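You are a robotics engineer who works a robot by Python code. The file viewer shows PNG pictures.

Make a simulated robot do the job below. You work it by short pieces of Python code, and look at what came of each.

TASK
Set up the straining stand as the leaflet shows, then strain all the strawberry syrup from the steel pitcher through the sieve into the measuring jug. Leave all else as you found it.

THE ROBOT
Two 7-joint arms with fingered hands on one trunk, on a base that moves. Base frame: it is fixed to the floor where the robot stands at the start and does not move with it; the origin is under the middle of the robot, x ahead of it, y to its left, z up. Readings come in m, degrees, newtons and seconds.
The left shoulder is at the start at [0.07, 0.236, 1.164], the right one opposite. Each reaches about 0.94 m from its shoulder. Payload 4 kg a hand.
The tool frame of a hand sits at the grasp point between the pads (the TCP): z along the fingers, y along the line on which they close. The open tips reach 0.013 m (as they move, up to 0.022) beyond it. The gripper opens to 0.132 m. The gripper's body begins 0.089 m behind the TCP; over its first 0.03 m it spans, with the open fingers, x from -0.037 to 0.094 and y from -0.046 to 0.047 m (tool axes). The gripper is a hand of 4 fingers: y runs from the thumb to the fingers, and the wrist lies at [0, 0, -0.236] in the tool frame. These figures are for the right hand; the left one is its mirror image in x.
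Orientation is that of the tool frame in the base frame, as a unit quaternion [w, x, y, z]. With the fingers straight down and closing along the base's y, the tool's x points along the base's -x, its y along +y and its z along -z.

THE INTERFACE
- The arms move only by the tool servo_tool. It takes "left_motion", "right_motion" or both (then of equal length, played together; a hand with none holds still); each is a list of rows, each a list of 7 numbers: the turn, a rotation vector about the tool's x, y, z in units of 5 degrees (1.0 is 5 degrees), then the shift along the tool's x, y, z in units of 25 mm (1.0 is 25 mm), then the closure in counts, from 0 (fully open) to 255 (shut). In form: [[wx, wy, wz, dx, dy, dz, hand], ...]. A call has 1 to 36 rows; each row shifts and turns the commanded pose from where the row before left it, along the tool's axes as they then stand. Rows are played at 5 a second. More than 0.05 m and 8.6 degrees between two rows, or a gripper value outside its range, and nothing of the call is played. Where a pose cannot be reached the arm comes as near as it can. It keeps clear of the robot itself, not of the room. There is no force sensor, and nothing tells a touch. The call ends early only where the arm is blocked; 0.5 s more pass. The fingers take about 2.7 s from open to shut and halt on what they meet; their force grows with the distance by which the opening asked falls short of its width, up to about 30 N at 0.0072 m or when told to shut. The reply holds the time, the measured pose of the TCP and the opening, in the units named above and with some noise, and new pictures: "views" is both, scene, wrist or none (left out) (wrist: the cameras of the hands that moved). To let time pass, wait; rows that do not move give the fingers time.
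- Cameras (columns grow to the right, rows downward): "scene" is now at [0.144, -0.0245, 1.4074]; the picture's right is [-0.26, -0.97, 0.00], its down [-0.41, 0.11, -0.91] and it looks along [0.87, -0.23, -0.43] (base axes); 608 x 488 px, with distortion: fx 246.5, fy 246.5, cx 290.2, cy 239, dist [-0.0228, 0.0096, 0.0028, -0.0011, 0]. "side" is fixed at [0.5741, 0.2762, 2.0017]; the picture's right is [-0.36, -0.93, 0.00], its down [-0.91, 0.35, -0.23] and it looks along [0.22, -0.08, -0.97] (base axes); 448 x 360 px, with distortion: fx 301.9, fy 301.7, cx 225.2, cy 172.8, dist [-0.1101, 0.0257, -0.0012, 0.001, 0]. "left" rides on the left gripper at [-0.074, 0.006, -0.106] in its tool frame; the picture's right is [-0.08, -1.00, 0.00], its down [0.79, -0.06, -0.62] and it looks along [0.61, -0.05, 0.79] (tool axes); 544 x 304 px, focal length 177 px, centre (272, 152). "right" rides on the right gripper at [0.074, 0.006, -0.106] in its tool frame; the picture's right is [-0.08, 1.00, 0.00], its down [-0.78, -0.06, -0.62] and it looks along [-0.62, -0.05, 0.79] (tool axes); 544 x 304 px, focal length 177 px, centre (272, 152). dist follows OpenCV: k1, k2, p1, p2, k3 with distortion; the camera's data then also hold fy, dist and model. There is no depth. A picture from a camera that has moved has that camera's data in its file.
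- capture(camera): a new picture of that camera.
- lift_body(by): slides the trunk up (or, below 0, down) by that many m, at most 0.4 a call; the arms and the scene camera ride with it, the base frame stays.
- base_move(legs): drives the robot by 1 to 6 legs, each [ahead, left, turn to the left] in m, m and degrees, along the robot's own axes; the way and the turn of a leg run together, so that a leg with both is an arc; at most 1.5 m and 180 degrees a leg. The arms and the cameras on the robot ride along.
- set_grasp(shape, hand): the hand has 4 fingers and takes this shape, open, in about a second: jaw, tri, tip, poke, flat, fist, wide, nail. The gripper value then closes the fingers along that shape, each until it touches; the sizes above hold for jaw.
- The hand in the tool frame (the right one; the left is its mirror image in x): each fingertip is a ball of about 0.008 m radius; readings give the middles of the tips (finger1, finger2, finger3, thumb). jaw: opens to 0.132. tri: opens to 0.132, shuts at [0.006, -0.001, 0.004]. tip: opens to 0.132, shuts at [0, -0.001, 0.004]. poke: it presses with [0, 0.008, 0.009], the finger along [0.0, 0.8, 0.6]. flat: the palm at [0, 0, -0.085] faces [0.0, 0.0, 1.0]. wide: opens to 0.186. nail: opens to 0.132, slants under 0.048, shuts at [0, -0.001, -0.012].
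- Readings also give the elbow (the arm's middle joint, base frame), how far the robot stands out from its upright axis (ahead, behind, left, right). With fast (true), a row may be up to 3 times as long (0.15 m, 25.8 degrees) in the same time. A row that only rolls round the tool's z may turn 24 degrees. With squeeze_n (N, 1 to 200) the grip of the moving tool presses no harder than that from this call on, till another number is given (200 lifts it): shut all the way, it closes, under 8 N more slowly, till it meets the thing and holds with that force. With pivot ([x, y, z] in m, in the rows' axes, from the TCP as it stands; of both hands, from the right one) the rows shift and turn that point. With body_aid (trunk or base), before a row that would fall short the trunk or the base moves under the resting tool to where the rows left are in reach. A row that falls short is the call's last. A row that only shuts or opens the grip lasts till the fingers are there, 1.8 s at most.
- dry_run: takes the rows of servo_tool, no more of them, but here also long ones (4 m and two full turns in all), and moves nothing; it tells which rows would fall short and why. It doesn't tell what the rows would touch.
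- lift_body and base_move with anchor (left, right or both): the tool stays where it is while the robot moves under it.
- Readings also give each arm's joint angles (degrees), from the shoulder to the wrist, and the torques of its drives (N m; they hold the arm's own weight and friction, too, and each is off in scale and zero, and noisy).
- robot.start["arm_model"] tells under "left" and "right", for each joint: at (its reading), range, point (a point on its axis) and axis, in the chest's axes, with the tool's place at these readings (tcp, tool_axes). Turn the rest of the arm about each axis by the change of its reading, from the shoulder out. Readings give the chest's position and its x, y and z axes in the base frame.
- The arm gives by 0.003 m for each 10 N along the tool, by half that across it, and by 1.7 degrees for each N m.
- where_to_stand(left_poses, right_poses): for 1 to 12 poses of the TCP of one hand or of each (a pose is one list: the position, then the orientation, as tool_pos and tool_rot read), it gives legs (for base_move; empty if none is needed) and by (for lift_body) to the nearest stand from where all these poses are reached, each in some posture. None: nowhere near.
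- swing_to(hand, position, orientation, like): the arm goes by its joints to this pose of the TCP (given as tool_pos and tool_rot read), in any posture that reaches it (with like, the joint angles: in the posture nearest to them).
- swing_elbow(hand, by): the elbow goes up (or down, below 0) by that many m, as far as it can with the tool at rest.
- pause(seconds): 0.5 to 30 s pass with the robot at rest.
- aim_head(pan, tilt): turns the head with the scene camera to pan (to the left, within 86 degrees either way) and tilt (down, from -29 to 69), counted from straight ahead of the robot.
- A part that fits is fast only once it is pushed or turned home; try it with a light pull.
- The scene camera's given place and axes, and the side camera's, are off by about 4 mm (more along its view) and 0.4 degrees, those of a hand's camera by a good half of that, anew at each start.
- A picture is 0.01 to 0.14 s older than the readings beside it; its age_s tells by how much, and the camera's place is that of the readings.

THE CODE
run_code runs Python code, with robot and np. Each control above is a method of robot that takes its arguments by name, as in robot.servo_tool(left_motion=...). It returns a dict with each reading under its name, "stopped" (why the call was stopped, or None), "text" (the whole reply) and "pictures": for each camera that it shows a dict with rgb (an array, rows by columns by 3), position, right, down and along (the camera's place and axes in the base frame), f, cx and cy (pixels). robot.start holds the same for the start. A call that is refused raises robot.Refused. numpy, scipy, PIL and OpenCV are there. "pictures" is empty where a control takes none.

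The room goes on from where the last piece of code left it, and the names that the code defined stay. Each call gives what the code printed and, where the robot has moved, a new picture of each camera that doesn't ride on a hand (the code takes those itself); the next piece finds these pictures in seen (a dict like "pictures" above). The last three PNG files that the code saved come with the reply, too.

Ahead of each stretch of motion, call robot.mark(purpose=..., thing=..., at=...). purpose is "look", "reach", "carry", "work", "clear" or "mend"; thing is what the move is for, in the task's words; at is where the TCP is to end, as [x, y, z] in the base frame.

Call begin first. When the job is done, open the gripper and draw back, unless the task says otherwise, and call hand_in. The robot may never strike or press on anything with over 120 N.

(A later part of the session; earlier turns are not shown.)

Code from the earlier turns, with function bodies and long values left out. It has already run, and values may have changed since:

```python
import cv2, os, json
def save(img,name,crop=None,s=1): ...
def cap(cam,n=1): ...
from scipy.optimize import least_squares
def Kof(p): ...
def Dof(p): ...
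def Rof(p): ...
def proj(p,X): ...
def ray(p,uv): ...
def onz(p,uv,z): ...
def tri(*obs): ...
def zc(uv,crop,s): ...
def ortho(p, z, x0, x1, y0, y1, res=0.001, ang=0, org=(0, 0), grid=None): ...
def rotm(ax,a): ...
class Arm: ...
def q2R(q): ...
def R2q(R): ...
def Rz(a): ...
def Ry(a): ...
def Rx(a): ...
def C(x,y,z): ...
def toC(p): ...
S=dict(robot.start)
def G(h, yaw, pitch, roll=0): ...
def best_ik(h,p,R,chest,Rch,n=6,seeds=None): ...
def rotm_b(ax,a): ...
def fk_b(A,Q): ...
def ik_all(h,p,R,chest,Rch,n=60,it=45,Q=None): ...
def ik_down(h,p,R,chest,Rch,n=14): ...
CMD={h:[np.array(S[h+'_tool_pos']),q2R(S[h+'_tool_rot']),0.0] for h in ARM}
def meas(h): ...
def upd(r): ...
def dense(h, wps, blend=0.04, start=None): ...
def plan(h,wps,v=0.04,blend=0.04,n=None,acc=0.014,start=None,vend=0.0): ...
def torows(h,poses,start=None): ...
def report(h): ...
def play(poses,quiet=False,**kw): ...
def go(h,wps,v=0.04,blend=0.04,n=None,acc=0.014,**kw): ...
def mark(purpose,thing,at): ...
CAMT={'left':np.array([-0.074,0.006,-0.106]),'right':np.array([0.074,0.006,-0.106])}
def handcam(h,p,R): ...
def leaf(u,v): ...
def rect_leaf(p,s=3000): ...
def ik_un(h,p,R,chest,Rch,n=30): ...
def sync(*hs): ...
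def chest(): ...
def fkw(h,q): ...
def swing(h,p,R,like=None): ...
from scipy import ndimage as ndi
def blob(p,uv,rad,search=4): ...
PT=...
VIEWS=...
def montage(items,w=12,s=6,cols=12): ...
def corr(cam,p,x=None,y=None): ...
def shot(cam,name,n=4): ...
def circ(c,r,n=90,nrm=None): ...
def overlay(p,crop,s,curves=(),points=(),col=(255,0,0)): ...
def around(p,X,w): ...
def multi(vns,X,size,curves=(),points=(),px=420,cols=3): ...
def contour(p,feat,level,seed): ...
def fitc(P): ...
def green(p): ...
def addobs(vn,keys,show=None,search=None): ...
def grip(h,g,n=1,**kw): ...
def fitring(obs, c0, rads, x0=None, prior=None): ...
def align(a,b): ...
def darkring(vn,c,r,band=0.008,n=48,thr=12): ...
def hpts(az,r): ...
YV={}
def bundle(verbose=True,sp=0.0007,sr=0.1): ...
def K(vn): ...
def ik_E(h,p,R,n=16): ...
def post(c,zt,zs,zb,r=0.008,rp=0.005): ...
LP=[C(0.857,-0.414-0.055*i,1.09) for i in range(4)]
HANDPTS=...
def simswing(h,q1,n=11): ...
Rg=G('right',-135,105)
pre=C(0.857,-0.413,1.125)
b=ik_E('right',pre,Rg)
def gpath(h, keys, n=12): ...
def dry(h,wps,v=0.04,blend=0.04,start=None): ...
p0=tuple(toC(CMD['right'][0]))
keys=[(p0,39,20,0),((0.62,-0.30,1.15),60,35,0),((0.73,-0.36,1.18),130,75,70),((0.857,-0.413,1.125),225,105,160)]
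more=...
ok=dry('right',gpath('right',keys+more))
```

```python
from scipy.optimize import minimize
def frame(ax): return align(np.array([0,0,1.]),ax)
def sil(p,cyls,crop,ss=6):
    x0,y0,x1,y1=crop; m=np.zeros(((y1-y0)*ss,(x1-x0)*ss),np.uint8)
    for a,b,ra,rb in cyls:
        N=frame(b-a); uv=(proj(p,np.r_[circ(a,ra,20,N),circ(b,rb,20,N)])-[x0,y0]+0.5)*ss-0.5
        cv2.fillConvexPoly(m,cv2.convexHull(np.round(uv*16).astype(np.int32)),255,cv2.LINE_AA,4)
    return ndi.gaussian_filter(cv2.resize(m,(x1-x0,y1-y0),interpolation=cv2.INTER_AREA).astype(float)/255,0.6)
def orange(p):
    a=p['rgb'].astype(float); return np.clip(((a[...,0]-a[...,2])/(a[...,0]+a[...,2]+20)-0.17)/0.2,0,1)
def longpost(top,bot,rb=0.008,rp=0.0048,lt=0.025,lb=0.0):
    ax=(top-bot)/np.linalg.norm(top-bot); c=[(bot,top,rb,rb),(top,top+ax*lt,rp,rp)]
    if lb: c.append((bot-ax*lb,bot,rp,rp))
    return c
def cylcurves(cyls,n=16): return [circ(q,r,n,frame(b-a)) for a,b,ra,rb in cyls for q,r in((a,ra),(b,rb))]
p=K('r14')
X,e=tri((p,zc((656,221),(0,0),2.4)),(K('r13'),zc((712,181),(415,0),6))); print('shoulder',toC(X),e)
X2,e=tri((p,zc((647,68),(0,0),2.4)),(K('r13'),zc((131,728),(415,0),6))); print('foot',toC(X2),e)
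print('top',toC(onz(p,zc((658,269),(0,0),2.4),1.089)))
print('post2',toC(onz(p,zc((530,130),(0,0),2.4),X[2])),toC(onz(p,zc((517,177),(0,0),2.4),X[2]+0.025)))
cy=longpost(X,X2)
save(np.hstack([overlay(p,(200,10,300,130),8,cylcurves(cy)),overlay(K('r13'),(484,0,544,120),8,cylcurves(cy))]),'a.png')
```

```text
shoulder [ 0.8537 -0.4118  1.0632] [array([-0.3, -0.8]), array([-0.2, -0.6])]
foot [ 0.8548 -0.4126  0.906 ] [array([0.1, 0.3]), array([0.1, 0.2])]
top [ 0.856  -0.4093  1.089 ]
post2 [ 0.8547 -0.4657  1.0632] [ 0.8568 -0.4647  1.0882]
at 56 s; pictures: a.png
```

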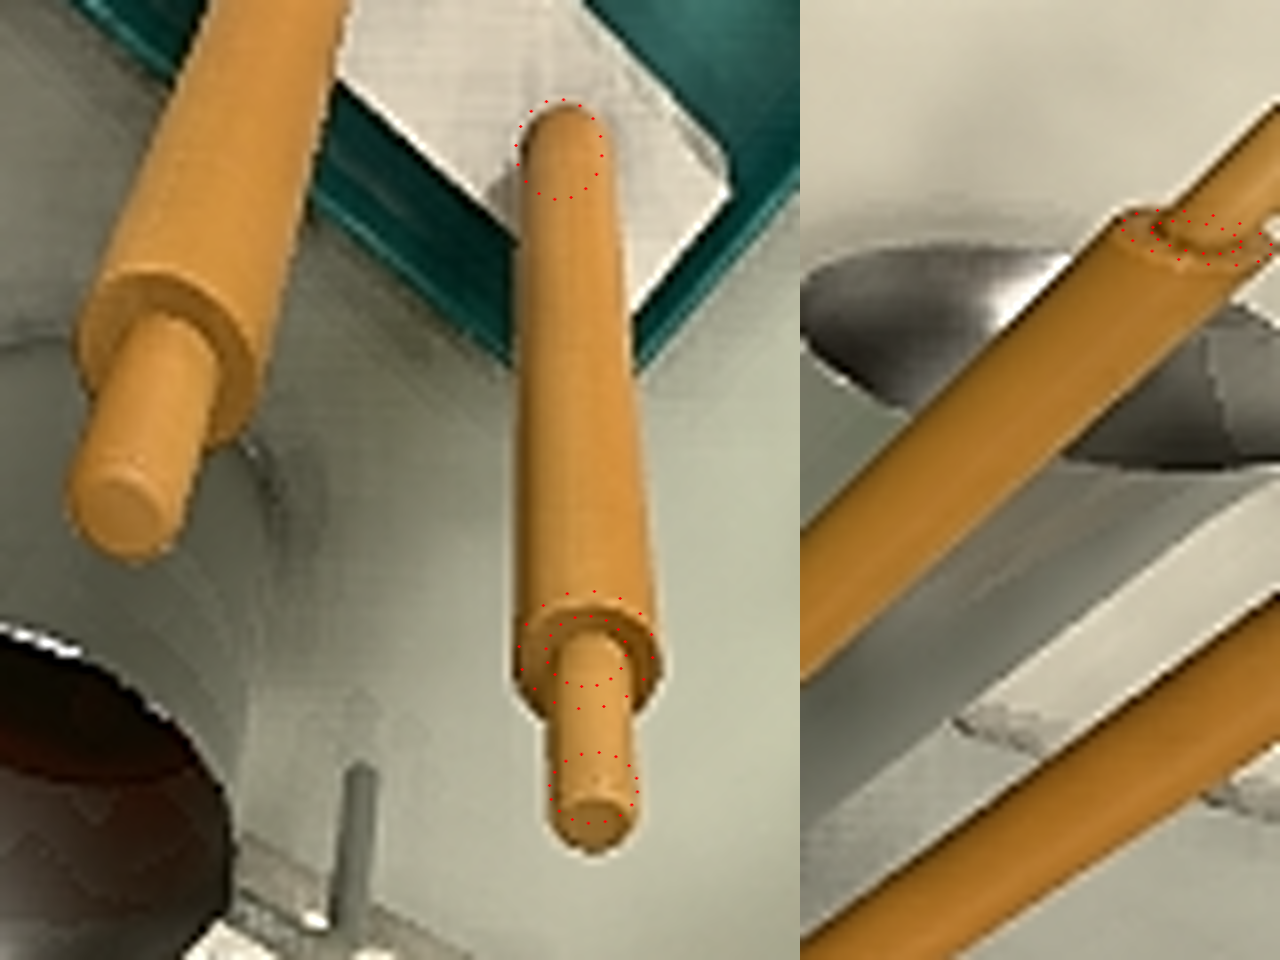

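```python
PIN=np.array([0,-0.001,0.004])
pk=C(0.8545,-0.411,1.051); tg=pk-Rg@PIN
r=go('right',[(tg+[0,0,0.04],Rg,175),(tg,Rg,190)],v=0.025,acc=0.008)
print(S['right_fingertips'])
def tipcurves(h,r=0.008):
    p,R=meas(h); out=[]
    for t in S[h+'_fingertips']:
        c=p+R@np.array(t); out.append(circ(c,r,16,frame(c-(p+R@CAMT[h]))))
    return out
p=shot('right','r15',4)
cy=longpost(C(0.8545,-0.411,1.064),C(0.855,-0.412,0.905),lt=0.028)
save(overlay(p,(180,20,370,240),5,cylcurves(cy)+tipcurves('right')),'a.png')
```

```text
right C pos [ 0.8519 -0.4104  1.0539] err mm [-1.1  0.6 -1. ] rot err [-0.1 -0.1 -0.1] open 0.0326 q [104.3, 41.0, -124.7, 67.2, -54.5, 21.4, -5.2] t 58.2
[[0.0223, 0.0248, 0.0051], [-0.0001, 0.0238, 0.0055], [-0.0228, 0.0248, 0.0055], [0.0001, -0.0245, 0.0023]]
at 58 s; pictures: scene, side, a.png
```

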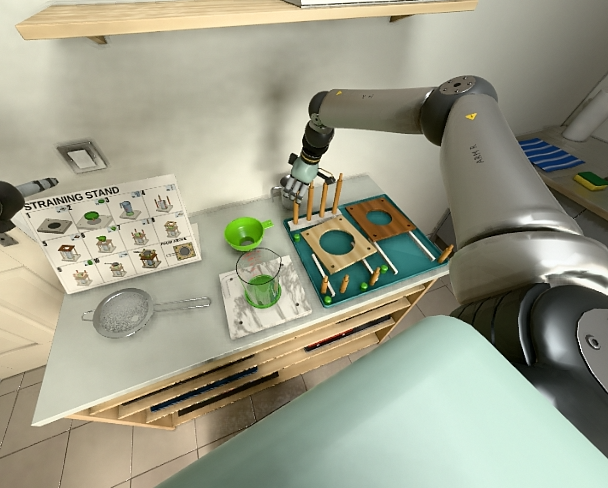

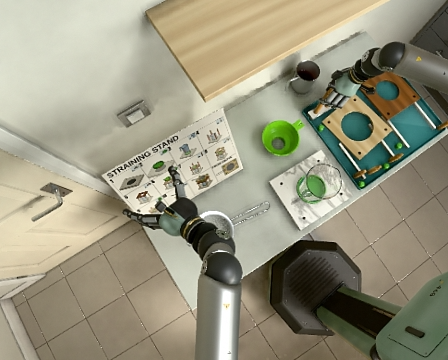

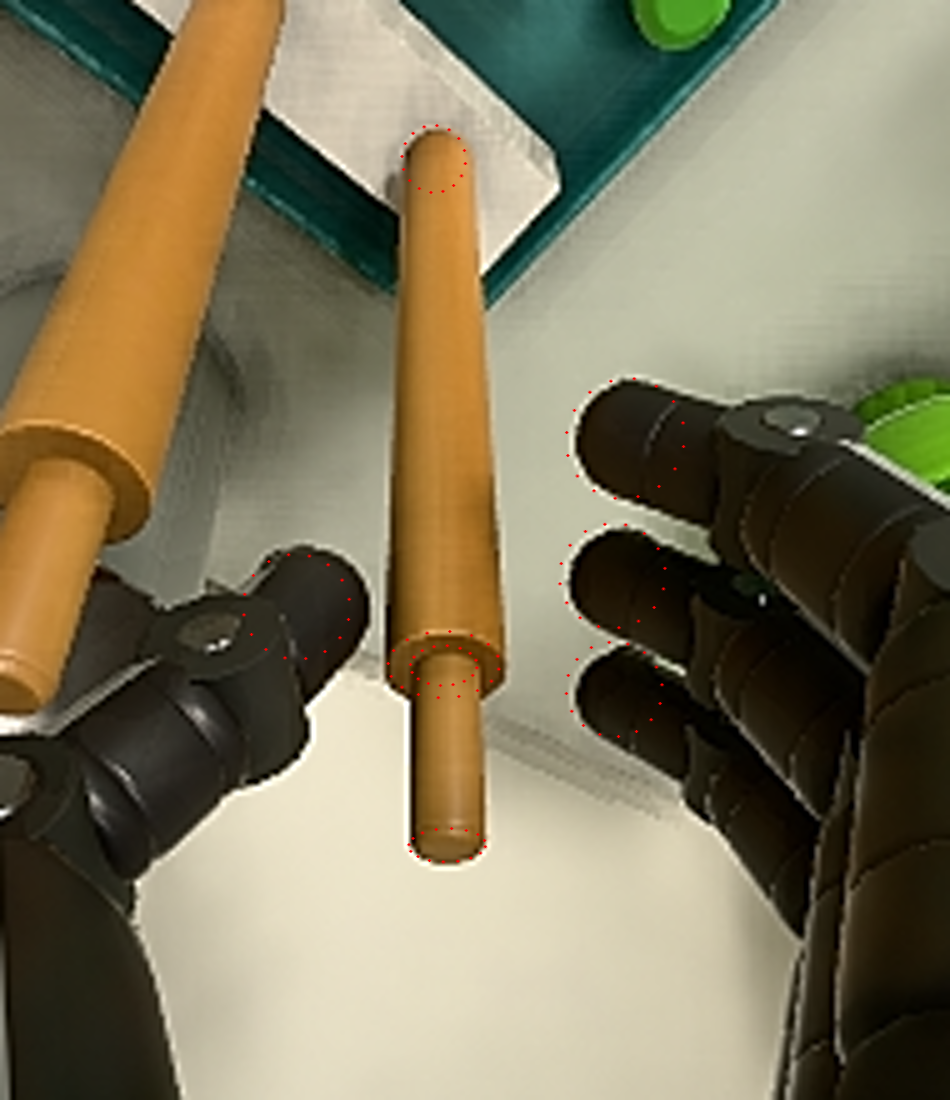

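```python
def GP(yaw,pitch=105): return G('right',yaw,pitch)@Rx(-3)
Rg=GP(-135); PIN=np.array([0,0.0,0.004])
tg=CMD['right'][0]-Rg[:,1]*0.0023
r=go('right',[(tg,Rg,200)],n=2)
r=grip('right',255,1,squeeze_n=25)
p=shot('right','r16',4); a=overlay(p,(180,20,370,240),3.4,cylcurves(cy)+tipcurves('right'))
mark('carry','first long post',PT['RL']+[0,0,0.151])
T0=np.array(S['right_joint torques'])
r=go('right',[(tg+[0,0,0.04],Rg)],v=0.015,acc=0.005)
print(S['right_fingertips'],T0,S['right_joint torques'])
p=shot('right','r17',4)
save(np.hstack([a,overlay(p,(180,20,370,240),3.4,cylcurves(longpost(C(0.8545,-0.411,1.104),C(0.855,-0.412,0.945),lt=0.028))+tipcurves('right'))]),'a.png')
```

```text
right C pos [ 0.853  -0.4118  1.0544] err mm [-1.7  0.8 -0.3] rot err [-0.2 -0.3  0.1] open 0.0275 q [103.5, 39.9, -125.1, 63.3, -54.9, 26.0, -7.6] t 59.1
open 0.0079 [[0.0226, 0.0072, 0.0052], [0.0002, 0.0163, 0.0053], [-0.0229, 0.0085, 0.0044], [0.0001, -0.0173, 0.0041]] t 60.4
right C pos [ 0.8546 -0.4137  1.0947] err mm [-0.1 -1.  -0. ] rot err [-0.1 -0.1  0.2] open 0.0035 q [107.6, 39.8, -124.9, 63.3, -59.1, 28.0, -8.5] t 62.1
[[0.023, -0.0059, 0.0001], [-0.0002, 0.021, 0.0073], [-0.0234, -0.0056, -0.0008], [0.0003, -0.0081, 0.0012]] [21.72 -2.95  7.48 -1.93  0.72 -0.15  0.08] [22.15, -4.26, 6.95, -2.61, 0.64, -0.03, 0.02]
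at 62 s; pictures: scene, side, a.png
```

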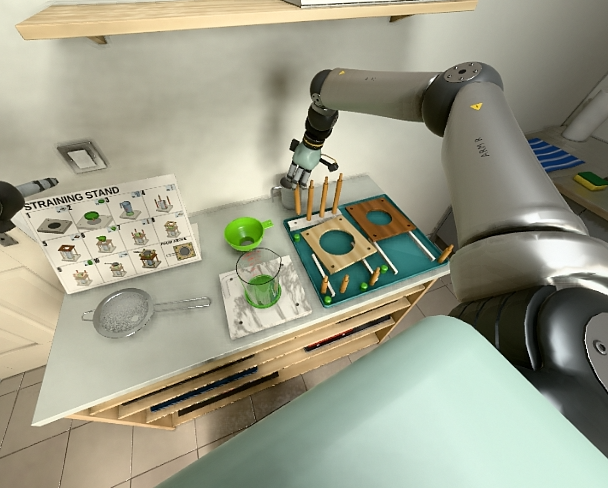

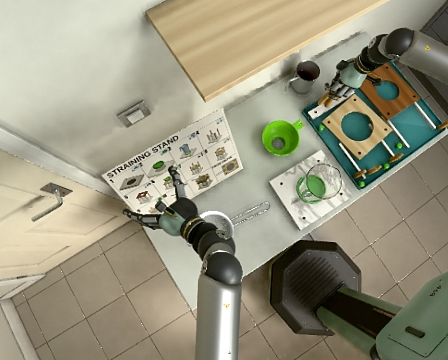

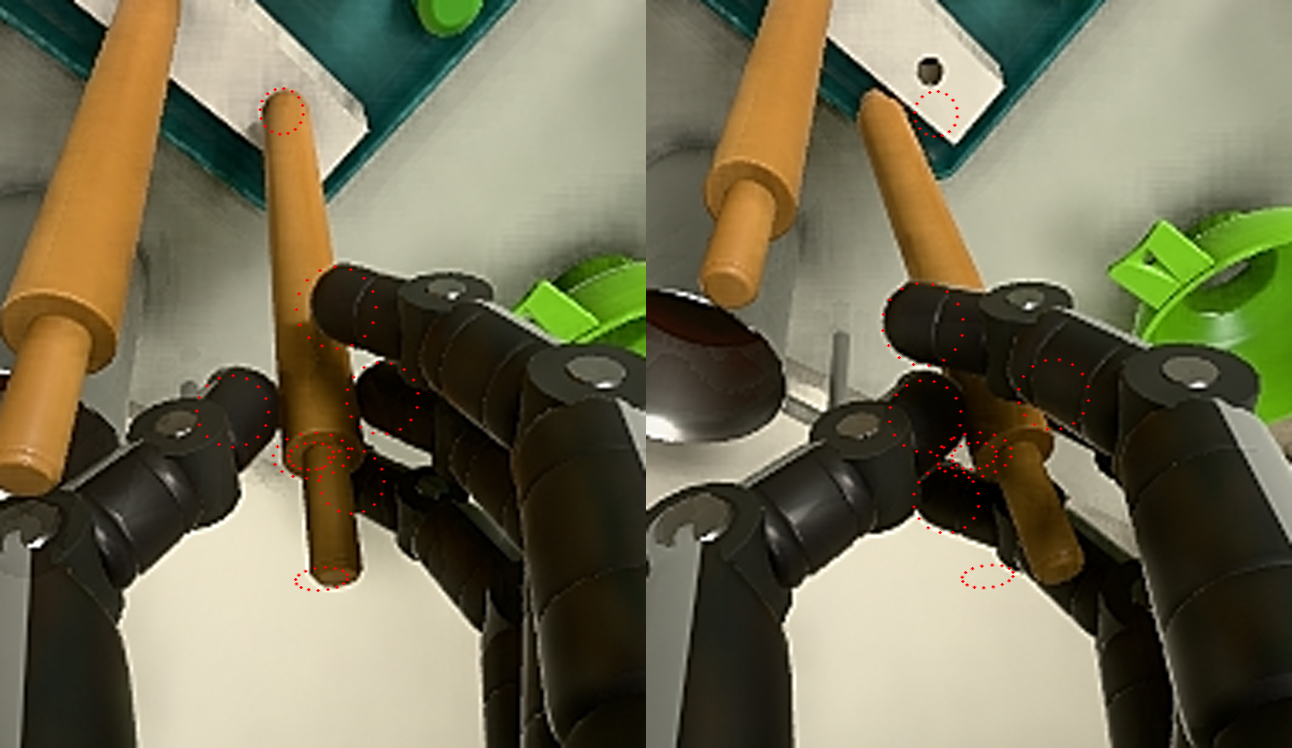

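```python
shot('scene','t2',4); shot('side','t1',4)
pt,Rt=meas('right')
save(overlay(K('r17'),(215,25,335,205),6),'a.png')
save(multi(['t2','t1'],pt-[0,0,0.07],0.14,px=640),'b.png')
```

```text
at 62 s; pictures: a.png, b.png
```

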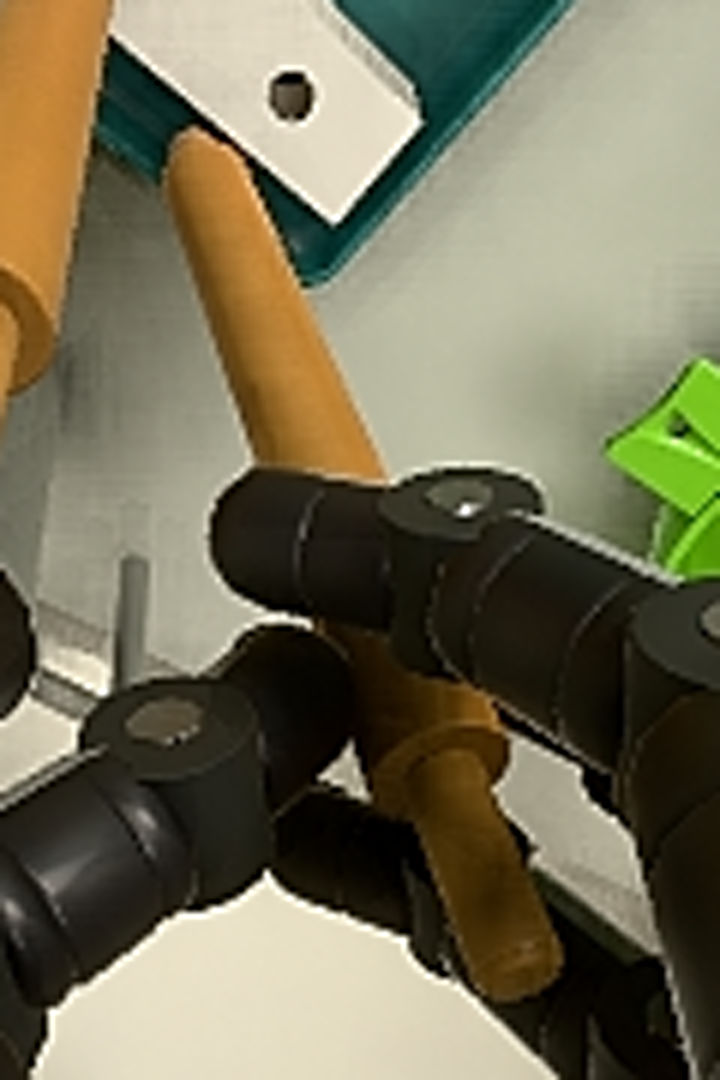

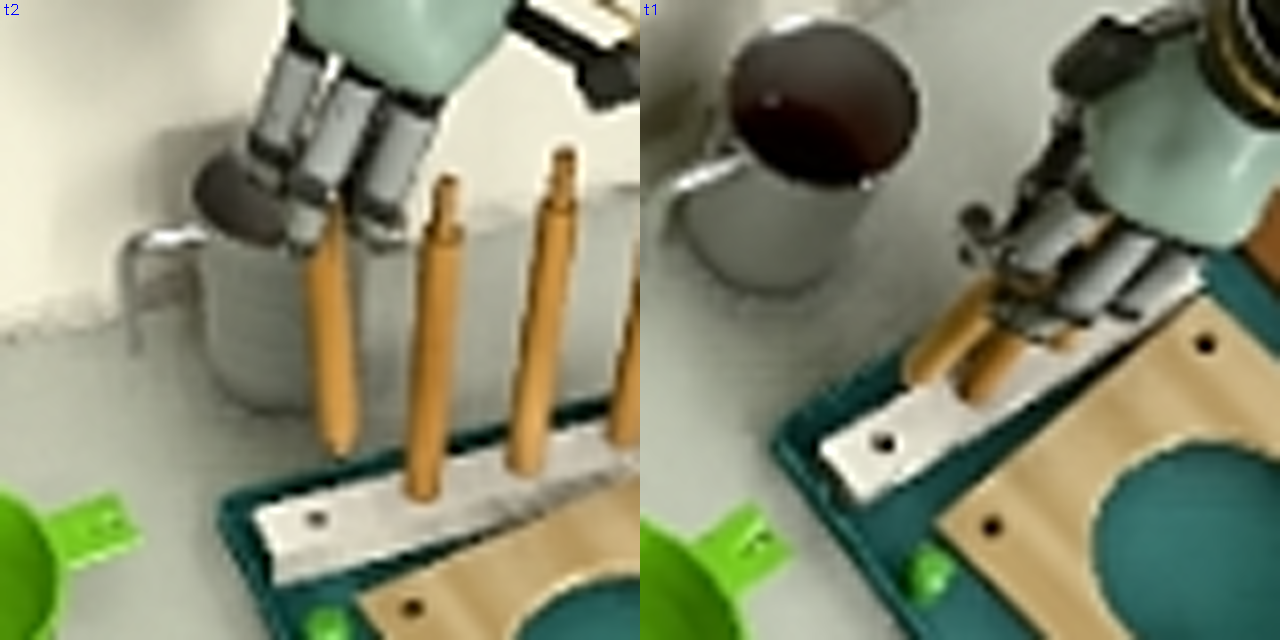

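```python
def untile(vn,X,size,px,uv):
    p=K(vn); w=int(min(150,max(6,size*p['f']/((X-p['position'])@p['along'])))); cr=around(p,X,w); return zc(uv,cr,px/(2*w))
LL=0.160
def fitaxis(obs,top0,ax0=(0,0,1),extra=None):
    # obs: (cam, uv, s along the axis from the shoulder, weight)
    F=frame(np.array(ax0,float))
    def un(x): a=F@np.r_[x[3],x[4],1]; return x[:3],a/np.linalg.norm(a)
    def f(x):
        t,a=un(x); res=[(proj(p,t+a*s)[0]-uv)*w for p,uv,s,w in obs]
        if extra: res.append(extra(t,a))
        return np.concatenate(res)
    s=least_squares(f,np.r_[top0,0,0],x_scale=[0.001]*3+[0.01]*2); print('res',np.round(s.fun,2)); return un(s.x)
cr=(215,25); p=K('r17')
ob=[(p,zc((440,772),cr,6),0,1),(p,zc((514,965),cr,6),0.028,1),(p,zc((207,180),cr,6),-LL,1),(K('t2'),untile('t2',pt-[0,0,0.07],0.14,640,(341,432)),-LL,0.7),(K('t1'),untile('t1',pt-[0,0,0.07],0.14,640,(925-640,367)),-LL,0.5)]
t,a=fitaxis(ob,pt+[0,0,0.01]); print(toC(t),toC(a),'tool',Rt.T@(t-pt),Rt.T@a)
cy=longpost(t,t-a*LL,lt=0.028,lb=0.015)
save(np.hstack([overlay(p,(215,25,335,205),640/180,cylcurves(cy))[:640],multi(['t2'],pt-[0,0,0.09],0.09,cylcurves(cy,8),px=640)]),'a.png')
for tp_ in S['right_fingertips']:
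    d=pt+Rt@np.array(tp_)-t; print(np.linalg.norm(d-a*(d@a)),d@a)
```

```text
res [-0.26 -0.22  0.23  0.26 -0.14 -0.12 -0.4   0.29 -0.76  0.31]
[ 0.852  -0.4008  1.1004] [-0.1104  0.1579  0.9813] tool [-0.0085  0.011  -0.0031] [-0.2861  0.2361 -0.9287]
0.03217496639827203 -0.01594235545384851
0.013518731512065252 -0.009641766773536212
0.022366909724849143 -0.0017620074768504416
0.018463294542491033 -0.010989417969772965
at 62 s; pictures: a.png
```

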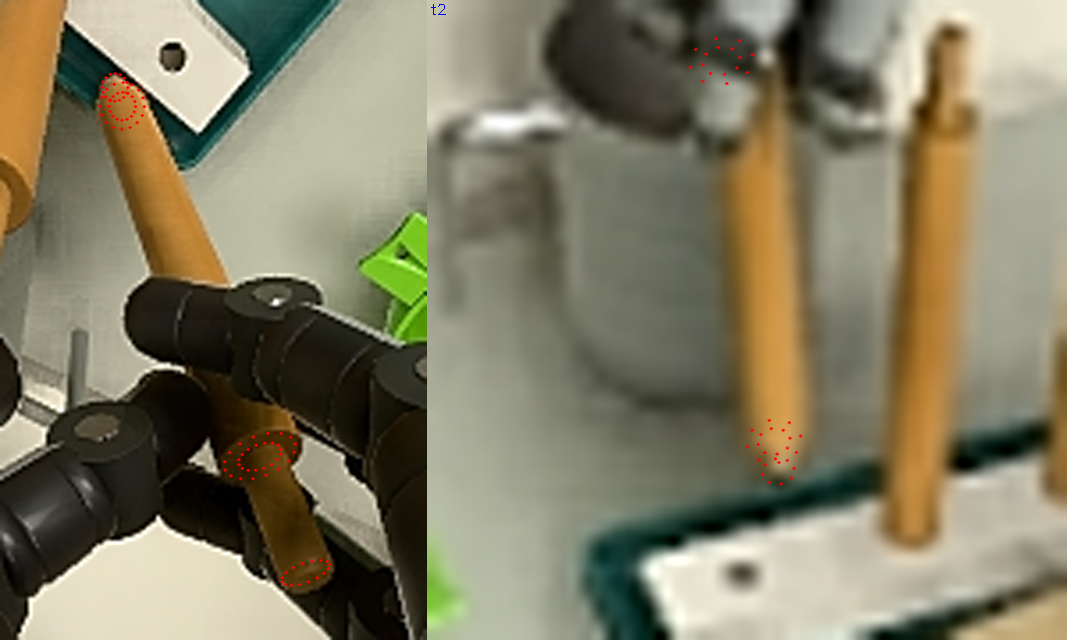

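```python
def centreline(p,t,a,ss,r=0.008,feat=None,slack=0.006):
    f=orange(p) if feat is None else feat; out=[]
    for s_ in ss:
        X=t+a*s_; u=proj(p,[X,X+a*0.002]); d=u[1]-u[0]; d/=np.linalg.norm(d); n=np.array([-d[1],d[0]]); dist=np.linalg.norm(X-p['position'])
        side=np.cross(a,X-p['position']); side/=np.linalg.norm(side); k=abs((proj(p,X+side*0.001)[0]-u[0])@n)*1000
        w=np.arange(-(r+slack)*k-2,(r+slack)*k+2,0.1); v=ndi.map_coordinates(f,(u[0]+w[:,None]*n)[:,::-1].T,order=1,mode='nearest')
        lab,nl=ndi.label(v>0.5)
        if nl==0: continue
        j=np.argmin([np.abs(w[lab==i+1]).min() for i in range(nl)])+1; m=lab==j
        if m[0] or m[-1]: continue
        wid=(w[m].max()-w[m].min())
        if abs(wid-2*r*k)<max(2.0,0.2*2*r*k): out.append((u[0]+n*(w[m].max()+w[m].min())/2,wid/k))
    return out
def lineres(p,uvs,t,a):
    n=np.cross(t-p['position'],a); n/=np.linalg.norm(n); return (ray(p,uvs)@n)*p['f']
for it in range(2):
    c1=centreline(p,t,a,np.linspace(-0.14,-0.06,9)); c2=centreline(K('t2'),t,a,np.linspace(-0.14,-0.05,10),slack=0.012); print(np.round([x[1] for x in c1],4),np.round([x[1] for x in c2],4))
    t,a=fitaxis(ob,t,a,lambda t,a:np.r_[lineres(p,[x[0] for x in c1],t,a),lineres(K('t2'),[x[0] for x in c2],t,a)])
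    print(toC(t),toC(a),'tool',Rt.T@(t-pt),Rt.T@a)
cy=longpost(t,t-a*LL,lt=0.028,lb=0.015)
save(np.hstack([overlay(p,(215,25,335,205),640/180,cylcurves(cy))[:640],multi(['t2'],pt-[0,0,0.09],0.09,cylcurves(cy,8),px=640)]),'a.png')
for tp_ in S['right_fingertips']:
    d=pt+Rt@np.array(tp_)-t; print(np.linalg.norm(d-a*(d@a)),d@a)
```

```text
[0.0191 0.0187 0.0187 0.0179 0.0184 0.018  0.0181] [0.0219 0.0214 0.0212 0.021  0.0208 0.0213 0.0207 0.0209 0.0203 0.0187]
res [-0.56 -0.84  0.35  0.74 -0.14 -0.11 -0.21  0.03 -0.53  0.22 -0.1  -0.16 -0.1   0.19  0.2   0.13 -0.05 -0.25 -0.11  0.07  0.25  0.23  0.11  0.03  0.16  0.27
  0.24]
[ 0.8492 -0.4045  1.1032] [-0.1223  0.1388  0.9827] tool [-0.0048  0.0106 -0.007 ] [-0.2652  0.2314 -0.936 ]
[0.0191 0.0169 0.0182 0.0186 0.0179 0.0178 0.0179 0.0177 0.0138] [0.0215 0.0209 0.0211 0.0209 0.0207 0.0212 0.0207 0.0205 0.0199 0.0187]
res [-0.38 -0.93  0.59  0.66 -0.1  -0.13 -0.21  0.03 -0.52  0.22 -0.08  0.43  0.12 -0.3   0.39  0.38  0.2   0.33 -1.83 -0.2  -0.1   0.1   0.24  0.19  0.13  0.03
  0.17  0.25  0.24]
[ 0.849  -0.4045  1.1032] [-0.123   0.1387  0.9827] tool [-0.0046  0.0108 -0.007 ] [-0.2647  0.2318 -0.9361]
0.027815942661462933 -0.017867036739594926
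0.013448994424208903 -0.01222981173424124
0.025225948784360817 -0.004674384031482008
0.016387470536644272 -0.013398755820057498
at 62 s; pictures: a.png
```

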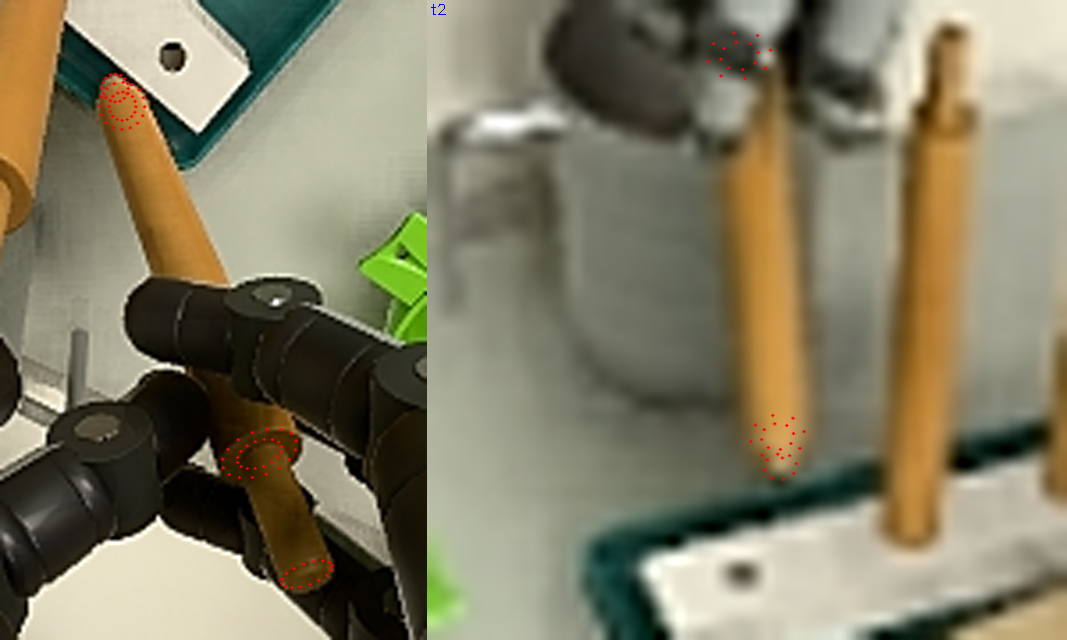

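```python
LB=0.015
pc,Rc,_=CMD['right']
HT=dict(t=Rt.T@(t-pt),a=Rt.T@a)   # held post in the tool frame
def upright(R): return align(R@HT['a'],[0,0,1])@R
def tcp_for(tip,R,L=LL+LB): return np.array(tip)-R@(HT['t']-HT['a']*L)
Ra=upright(Rc); Rb=upright(GP(-110)); hole=PT['RL']
tip0=t-a*(LL+LB)
w=[(tcp_for(C(0.845,-0.385,0.99),Ra),Ra),(tcp_for(C(0.76,-0.20,0.99),upright(GP(-120))),upright(GP(-120))),(tcp_for(hole+[0,0,0.075],Rb),Rb),(tcp_for(hole+[0,0,0.015],Rb),Rb)]
print(toC(tip0),[toC(x[0]) for x in w])
if dry('right',w+[(tcp_for(hole-[0,0,0.02],Rb),Rb)]):
    r=go('right',w,v=0.035,acc=0.008,blend=0.05)
    print(S['right_fingertips'])
    p=shot('right','r18',4); shot('scene','t2',4); shot('side','t1',4)
    pt,Rt=meas('right'); t=pt+Rt@HT['t']; a=Rt@HT['a']; cy=longpost(t,t-a*LL,lt=0.028,lb=LB)
    save(np.hstack([overlay(p,(205,15,335,205),640/190,cylcurves(cy)+[circ(hole,0.0055,16)])[:640],multi(['t2'],pt-[0,0,0.09],0.11,cylcurves(cy,8),px=640)]),'a.png')
```

```text
[ 0.8705 -0.4288  0.9312] [array([ 0.8494, -0.3928,  1.1547]), array([ 0.7663, -0.2064,  1.1547]), array([ 0.6987, -0.1349,  1.1467]), array([ 0.6987, -0.1349,  1.0867])]
15 rows: every row is in reach
right C pos [ 0.6971 -0.1354  1.0856] err mm [-1.6 -0.5 -1.1] rot err [ 0.1 -0.1 -0.1] open 0.0 q [103.9, 26.9, -112.3, 87.3, -57.7, 26.0, 4.5] t 66.6
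[[0.0229, -0.0079, 0.0001], [-0.0003, 0.0186, 0.0075], [-0.0233, -0.0076, -0.001], [-0.0003, -0.0101, 0.0024]]
at 67 s; pictures: scene, side, a.png
```

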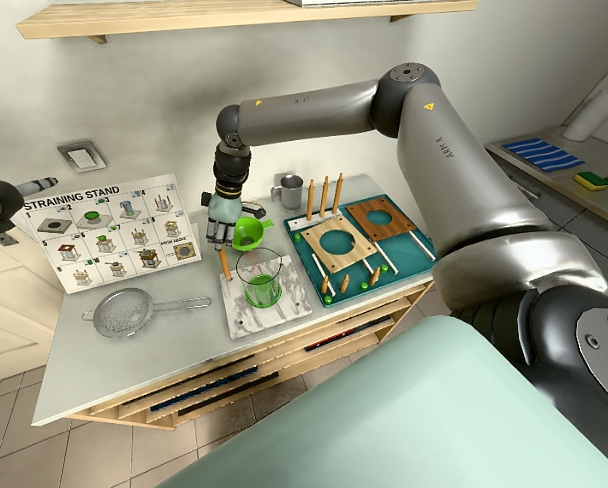

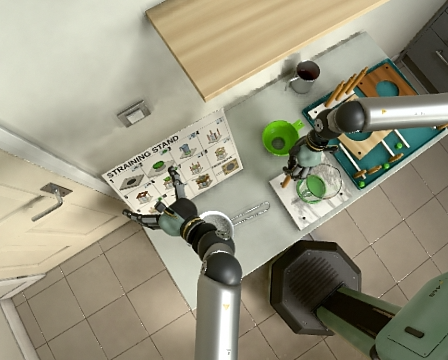

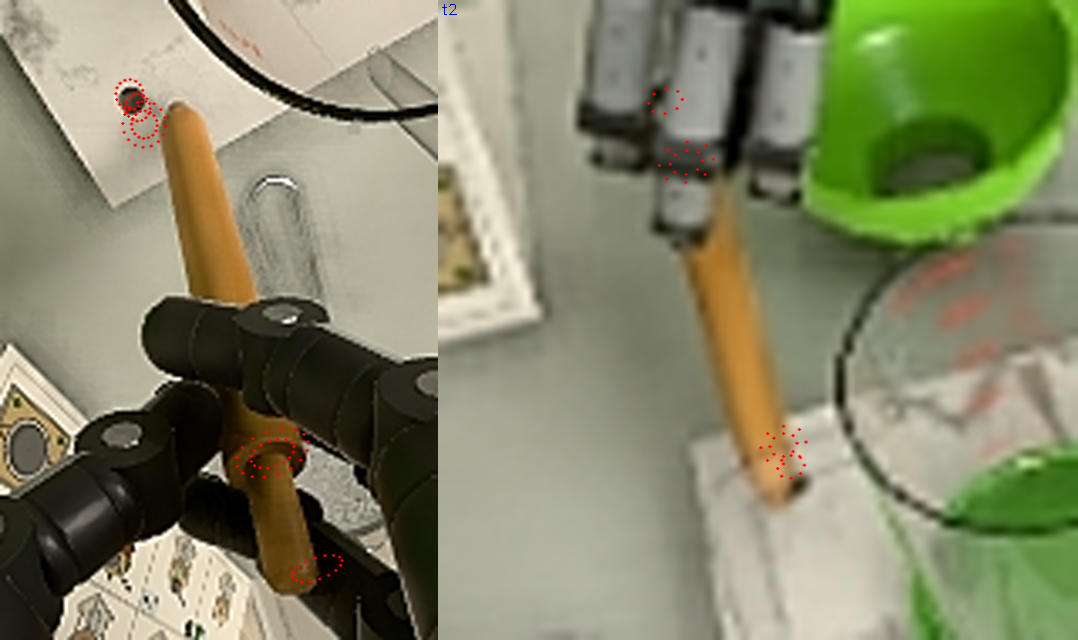

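```python
def trace(p,t,a,s0,s1,r=0.008,feat=None,slack=0.02,thr=0.5):
    # centre line and lower end of an orange rod near the predicted axis
    f=orange(p) if feat is None else feat
    c=centreline(p,t,a,np.linspace(s0,s1,14),r,f,slack) if False else None
    pts=[];wb=[]
    for s_ in np.linspace(s0,s1,14):
        X=t+a*s_; u=proj(p,[X,X+a*0.002]); d=u[1]-u[0]; d/=np.linalg.norm(d); n=np.array([-d[1],d[0]])
        side=np.cross(a,X-p['position']); side/=np.linalg.norm(side); k=abs((proj(p,X+side*0.001)[0]-u[0])@n)*1000
        w=np.arange(-(r+slack)*k-2,(r+slack)*k+2,0.05); v=ndi.map_coordinates(f,(u[0]+w[:,None]*n)[:,::-1].T,order=1,mode='nearest'); lab,nl=ndi.label(v>thr)
        if nl==0: continue
        m=lab==np.argmin([np.abs(w[lab==i+1]).min() for i in range(nl)])+1
        b=(np.ptp(w[m])-2*r*k)/2
        if not(m[0] or m[-1]) and -0.3<b<1.4: pts.append(u[0]+n*(w[m].max()+w[m].min())/2); wb.append(b)
    if len(pts)<4: return None
    pts=np.array(pts); wb=np.array(wb); ok=np.abs(wb-np.median(wb))<0.4; pts=pts[ok]
    if len(pts)<3: return None
    m=pts.mean(0); d=np.linalg.svd(pts-m)[2][0]
    if d@(proj(p,t-a*0.1)[0]-proj(p,t)[0])<0: d=-d
    w=np.arange(0,120,0.05); v=ndi.map_coordinates(f,(m+w[:,None]*d)[:,::-1].T,order=1,mode='nearest'); e=w[np.argmax(v<thr)]
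    return dict(pts=pts,end=m+d*(e-np.median(wb)),d=d,bias=np.median(wb))
def pinch(h='right'):
    p,R=meas(h); T=np.array(S[h+'_fingertips']); return p+R@((T[1]+T[3])/2)
def fitpost(views,t,a,L,s0,s1,rtip=0.004,ends=None,sp=None,clicks=(),show='a.png',draw=None,cur=(),hw=None,feats=None):
    pc_=pinch()
    for it in range(2):
        tr={v:trace(K(v),t,a,s0,s1,slack=0.02 if it==0 else 0.005,feat=None if feats is None else feats.get(v)) for v in views}; tr={v:x for v,x in tr.items() if x}; cams={v:K(v) for v in tr}
        def ex(t,a):
            res=[]
            for v,x in tr.items():
                p=cams[v]; res.append(lineres(p,x['pts'],t,a)/0.25/np.sqrt(len(x['pts'])/3))
                if ends is None or v in ends: res.append([((proj(p,circ(t-a*L,rtip,24,frame(a)))-x['end'])@x['d']).max()/0.4])
            d=pc_-t; res.append((d-a*(d@a))/0.003)
            if sp is not None: res.append([(d@a-sp[0])/sp[1]])
            return np.concatenate(res)
        F=frame(a)
        def un(x): b=F@np.r_[x[3],x[4],1]; return x[:3],b/np.linalg.norm(b)
        def f(x):
            t_,a_=un(x); return np.concatenate([ex(t_,a_)]+[(proj(K(v),t_+a_*s_)[0]-uv)/0.6 for v,uv,s_ in clicks])
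        s=least_squares(f,np.r_[t,0,0],x_scale=[0.001]*3+[0.01]*2); t,a=un(s.x)
    pt,Rt=meas('right'); d=pc_-t
    print({v:(len(x['pts']),round(x['bias'],2)) for v,x in tr.items()},'cost %.1f'%s.cost,'tip',toC(t-a*L),'lean',np.round(np.degrees(toC(a)[:2]),1),'tool t',Rt.T@(t-pt),'a',Rt.T@a,'pinch off',np.round(Rt.T@(t+a*(d@a)-pc_)*1000,1),'s %.4f'%(d@a))
    HT.update(t=Rt.T@(t-pt),a=Rt.T@a)
    if show:
        cy=(draw or (lambda t,a:longpost(t,t-a*LL,lt=0.028,lb=LB)))(t,a); v0=views[0]; tip=t-a*L
        A=overlay(K(v0),(205,15,335,205),560/190,cylcurves(cy)+list(cur))[:560]
        B=multi(views,tip+a*0.008,hw or 0.03,cylcurves(cy,12)+list(cur),px=280,cols=2)
        if B.shape[0]<560: B=np.vstack([B,np.zeros_like(B)])
        A=cv2.resize(A,(A.shape[1],560)); save(np.hstack([A,B]),show)
    return t,a
t,a=fitpost(['r18','t2','t1'],t,a,LL+LB,-0.14,-0.05,cur=[circ(hole,0.0055,16)],sp=(-0.013,0.003),ends=['r18','t1'])
print(toC(hole))
```

```text
{'r18': (12, np.float64(0.43)), 't2': (14, np.float64(0.35)), 't1': (4, np.float64(-0.25))} cost 4.1 tip [ 0.6778 -0.1217  0.9262] lean [ 4.4 -3.5] tool t [-0.0045  0.0096 -0.0122] a [-0.2411  0.1384 -0.9606] pinch off [0.2 2.8 0.4] s -0.0182
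[ 0.6914 -0.1297  0.907 ]
at 67 s; pictures: a.png
```

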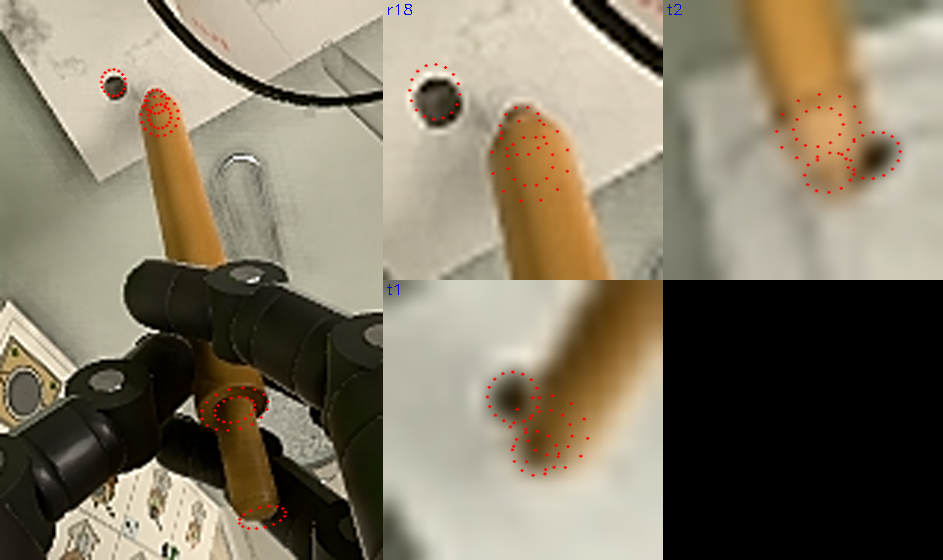

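```python
def tie(vn,keys,search=None,sp=0.0008,sr=0.1,manual={},verbose=True):
    cam,p0=VIEWS[vn]; YV.pop(vn,None); p=K(vn); ob=[]
    for k in keys:
        X=PT[k]; dep=(X-p['position'])@p['along']; uv=proj(p,X)[0]; b=blob(p,uv,0.0055*p['f']/dep,search or max(1.5,0.002*p['f']/dep))
        if b is not None and b[1]>0.35: ob.append((X,b[0]))
        if verbose: print(vn,k,None if b is None else (np.round(b[0]-uv,2),round(b[1],2)))
    for k,uv in manual.items(): ob.append((PT[k],np.array(uv)))
    if not ob: return p
    f=lambda y:np.r_[((proj(corr(cam,p0,None,y),[o[0] for o in ob])-[o[1] for o in ob])/0.2).ravel(),y[:3]/sp,y[3:]/np.radians(sr)]
    YV[vn]=least_squares(f,np.zeros(6),x_scale=0.001).x; return K(vn)
p=tie('r18',['RL']); tie('t2',['FL','FR','RR'])
im=overlay(p,(255,120,320,205),10); save(np.clip(255*(im/255.)**0.6,0,255).astype(np.uint8),'a.png')
```

```text
r18 RL (array([0.73, 1.75]), np.float64(0.94))
t2 FL (array([ 0.11, -0.08]), np.float64(0.92))
t2 FR (array([-0.02,  0.01]), np.float64(0.69))
t2 RR (array([-1.1,  0.5]), np.float64(0.92))
at 67 s; pictures: a.png
```

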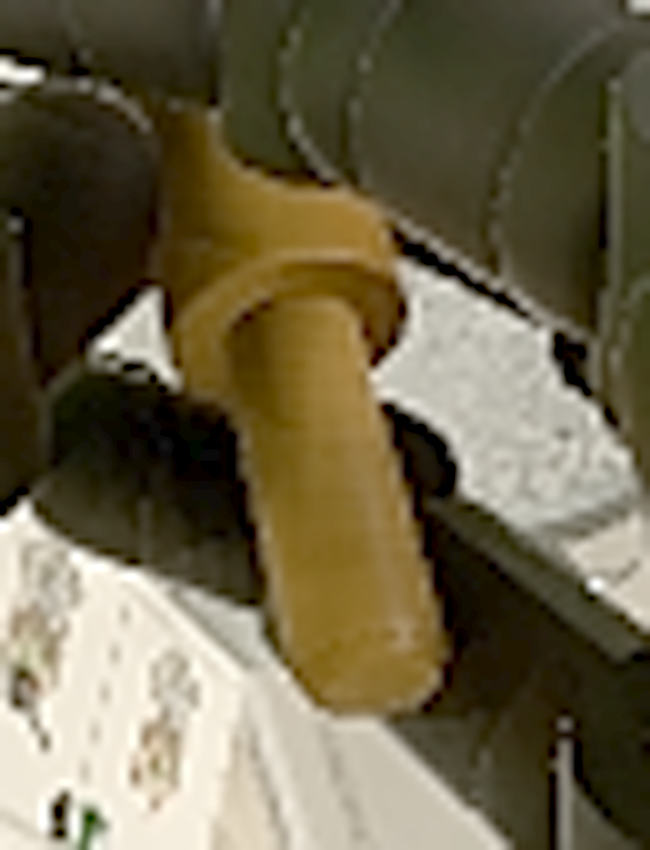

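```python
tie('t2',['FL','FR'],verbose=False); tie('r18',['RL'],sr=0.2,verbose=False)
cl=[('r18',zc((289,337),(255,120),10),0),('r18',zc((365,672),(255,120),10),0.028)]
t,a=fitpost(['r18','t2','t1'],t,a,LL+LB,-0.14,-0.05,cur=[circ(hole,0.005,16)],ends=['r18','t1'],clicks=cl,show='b.png')
def shift_to(t,a,tip,L,lean=True,h='right'):
    # commanded pose that takes the seen rod (t,a) upright with its lower end at tip
    pc,Rc,_=CMD[h]; D=align(a,[0,0,1]) if lean else np.eye(3); e=t-a*L
    return np.array(tip)+D@(pc-e),D@Rc
pn,Rn=shift_to(t,a,hole+[0,0,0.009],LL+LB)
r=go('right',[(pn,Rn)],v=0.012,acc=0.005)
print(S['right_fingertips'])
def looks(name):
    shot('right',name,4); shot('scene','t2',4); shot('side','t1',4); YV.pop('t2',None); YV.pop('t1',None)
def held():
    pt,Rt=meas('right'); return pt+Rt@HT['t'],Rt@HT['a']
looks('r19'); t,a=held()
t,a=fitpost(['r19','t2','t1'],t,a,LL+LB,-0.14,-0.05,cur=[circ(hole,0.005,16)],ends=['r19'],sp=(float((pinch()-t)@a),0.001))
```

```text
{'r18': (12, np.float64(0.53)), 't2': (14, np.float64(0.37)), 't1': (4, np.float64(-0.29))} cost 9.9 tip [ 0.6773 -0.1221  0.9228] lean [ 4.8 -3.2] tool t [-0.0043  0.0084 -0.0088] a [-0.2481  0.1341 -0.9594] pinch off [-0.3  2.2  0.4] s -0.0147
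right C pos [ 0.6977 -0.1328  1.0807] err mm [-1.2  0.6 -0.8] rot err [ 0.1 -0.2 -0.1] open 0.0 q [104.9, 25.8, -112.7, 90.8, -58.1, 19.5, 6.9] t 68.0
[[0.0229, -0.0079, 0.0001], [-0.0001, 0.0182, 0.0057], [-0.0233, -0.0076, -0.001], [-0.0005, -0.0097, 0.0041]]
{'r19': (12, np.float64(0.5)), 't2': (14, np.float64(0.41))} cost 0.4 tip [ 0.6846 -0.1257  0.9167] lean [ 2.7 -1.1] tool t [-0.0043  0.0073 -0.0091] a [-0.2464  0.083  -0.9656] pinch off [-0.3  1.8  0.2] s -0.0148
at 68 s; pictures: scene, side, b.png, a.png
```

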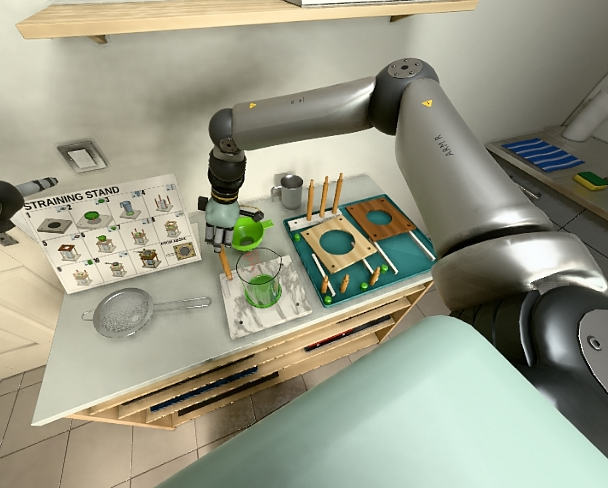

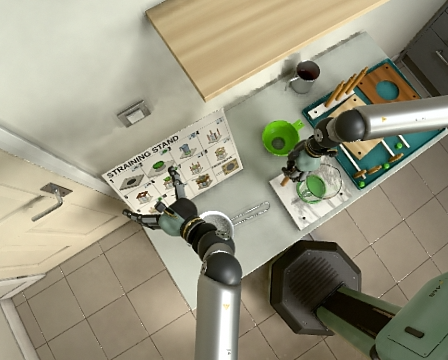

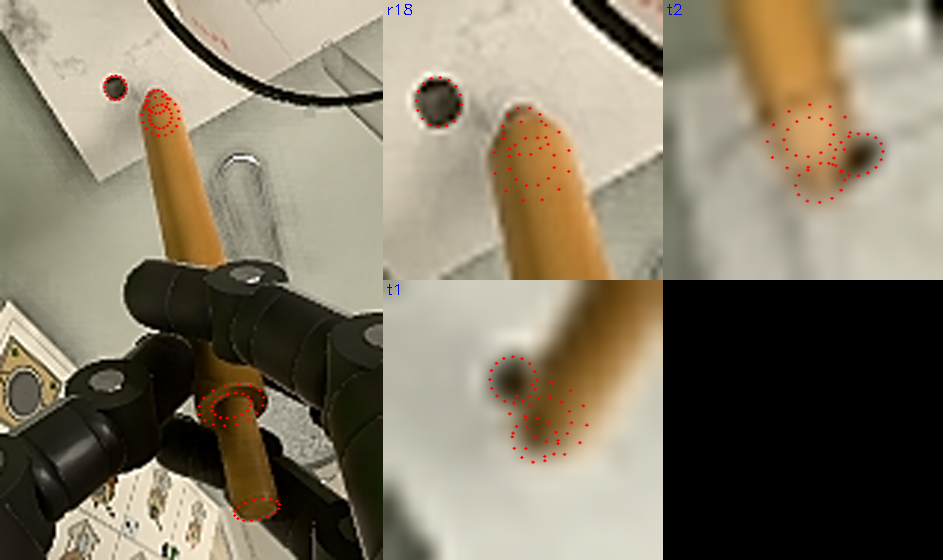

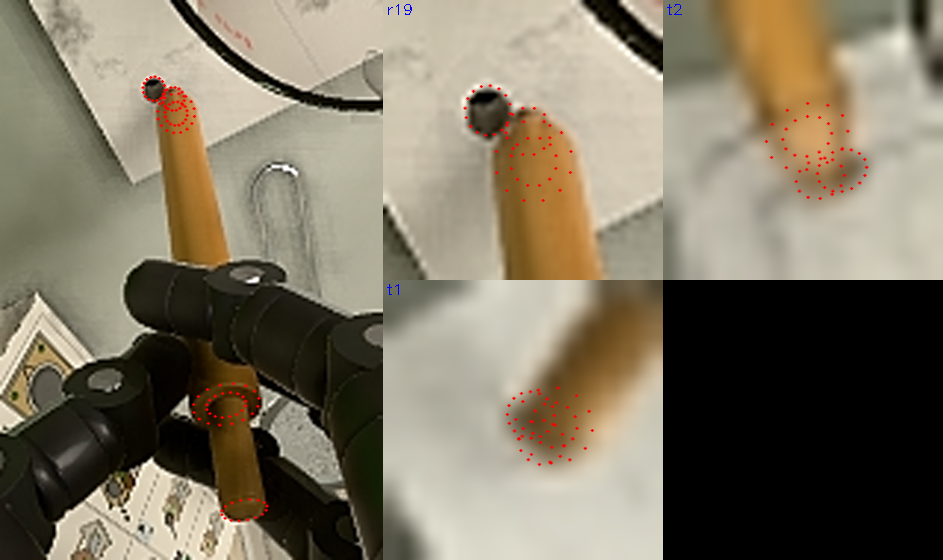

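```python
for i in range(2):
    r=upd(robot.pause(seconds=1.0)); print(S['right_fingertips'],S['time']); report('right')
    looks('r20'); t,a=held()
    t,a=fitpost(['r20','t2','t1'],t,a,LL+LB,-0.14,-0.05,cur=[circ(hole,0.005,16)],ends=['r20'],sp=(float((pinch()-t)@a),0.001))
```

```text
[[0.0229, -0.0079, 0.0001], [-0.0001, 0.0182, 0.0057], [-0.0233, -0.0076, -0.001], [-0.0005, -0.0097, 0.0041]] 69.0
right C pos [ 0.6976 -0.1327  1.0807] err mm [-1.3  0.6 -0.8] rot err [ 0.1 -0.2 -0.1] open 0.0 q [104.9, 25.8, -112.7, 90.8, -58.1, 19.5, 6.9] t 69.0
{'r20': (11, np.float64(0.47)), 't2': (14, np.float64(0.4))} cost 0.5 tip [ 0.6845 -0.1257  0.9168] lean [ 2.7 -1.1] tool t [-0.0044  0.0073 -0.0092] a [-0.2472  0.0826 -0.9654] pinch off [-0.4  1.8  0.3] s -0.0149
[[0.0229, -0.0079, 0.0001], [-0.0001, 0.0182, 0.0057], [-0.0233, -0.0076, -0.001], [-0.0005, -0.0097, 0.0041]] 70.0
right C pos [ 0.6976 -0.1327  1.0807] err mm [-1.3  0.6 -0.8] rot err [ 0.1 -0.2 -0.1] open 0.0 q [104.9, 25.8, -112.7, 90.8, -58.1, 19.5, 6.9] t 70.0
{'r20': (11, np.float64(0.46)), 't2': (14, np.float64(0.41))} cost 0.5 tip [ 0.6845 -0.1257  0.9169] lean [ 2.7 -1.1] tool t [-0.0044  0.0073 -0.0093] a [-0.2471  0.0825 -0.9655] pinch off [-0.4  1.8  0.3] s -0.0150
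at 70 s; pictures: scene, side, a.png
```

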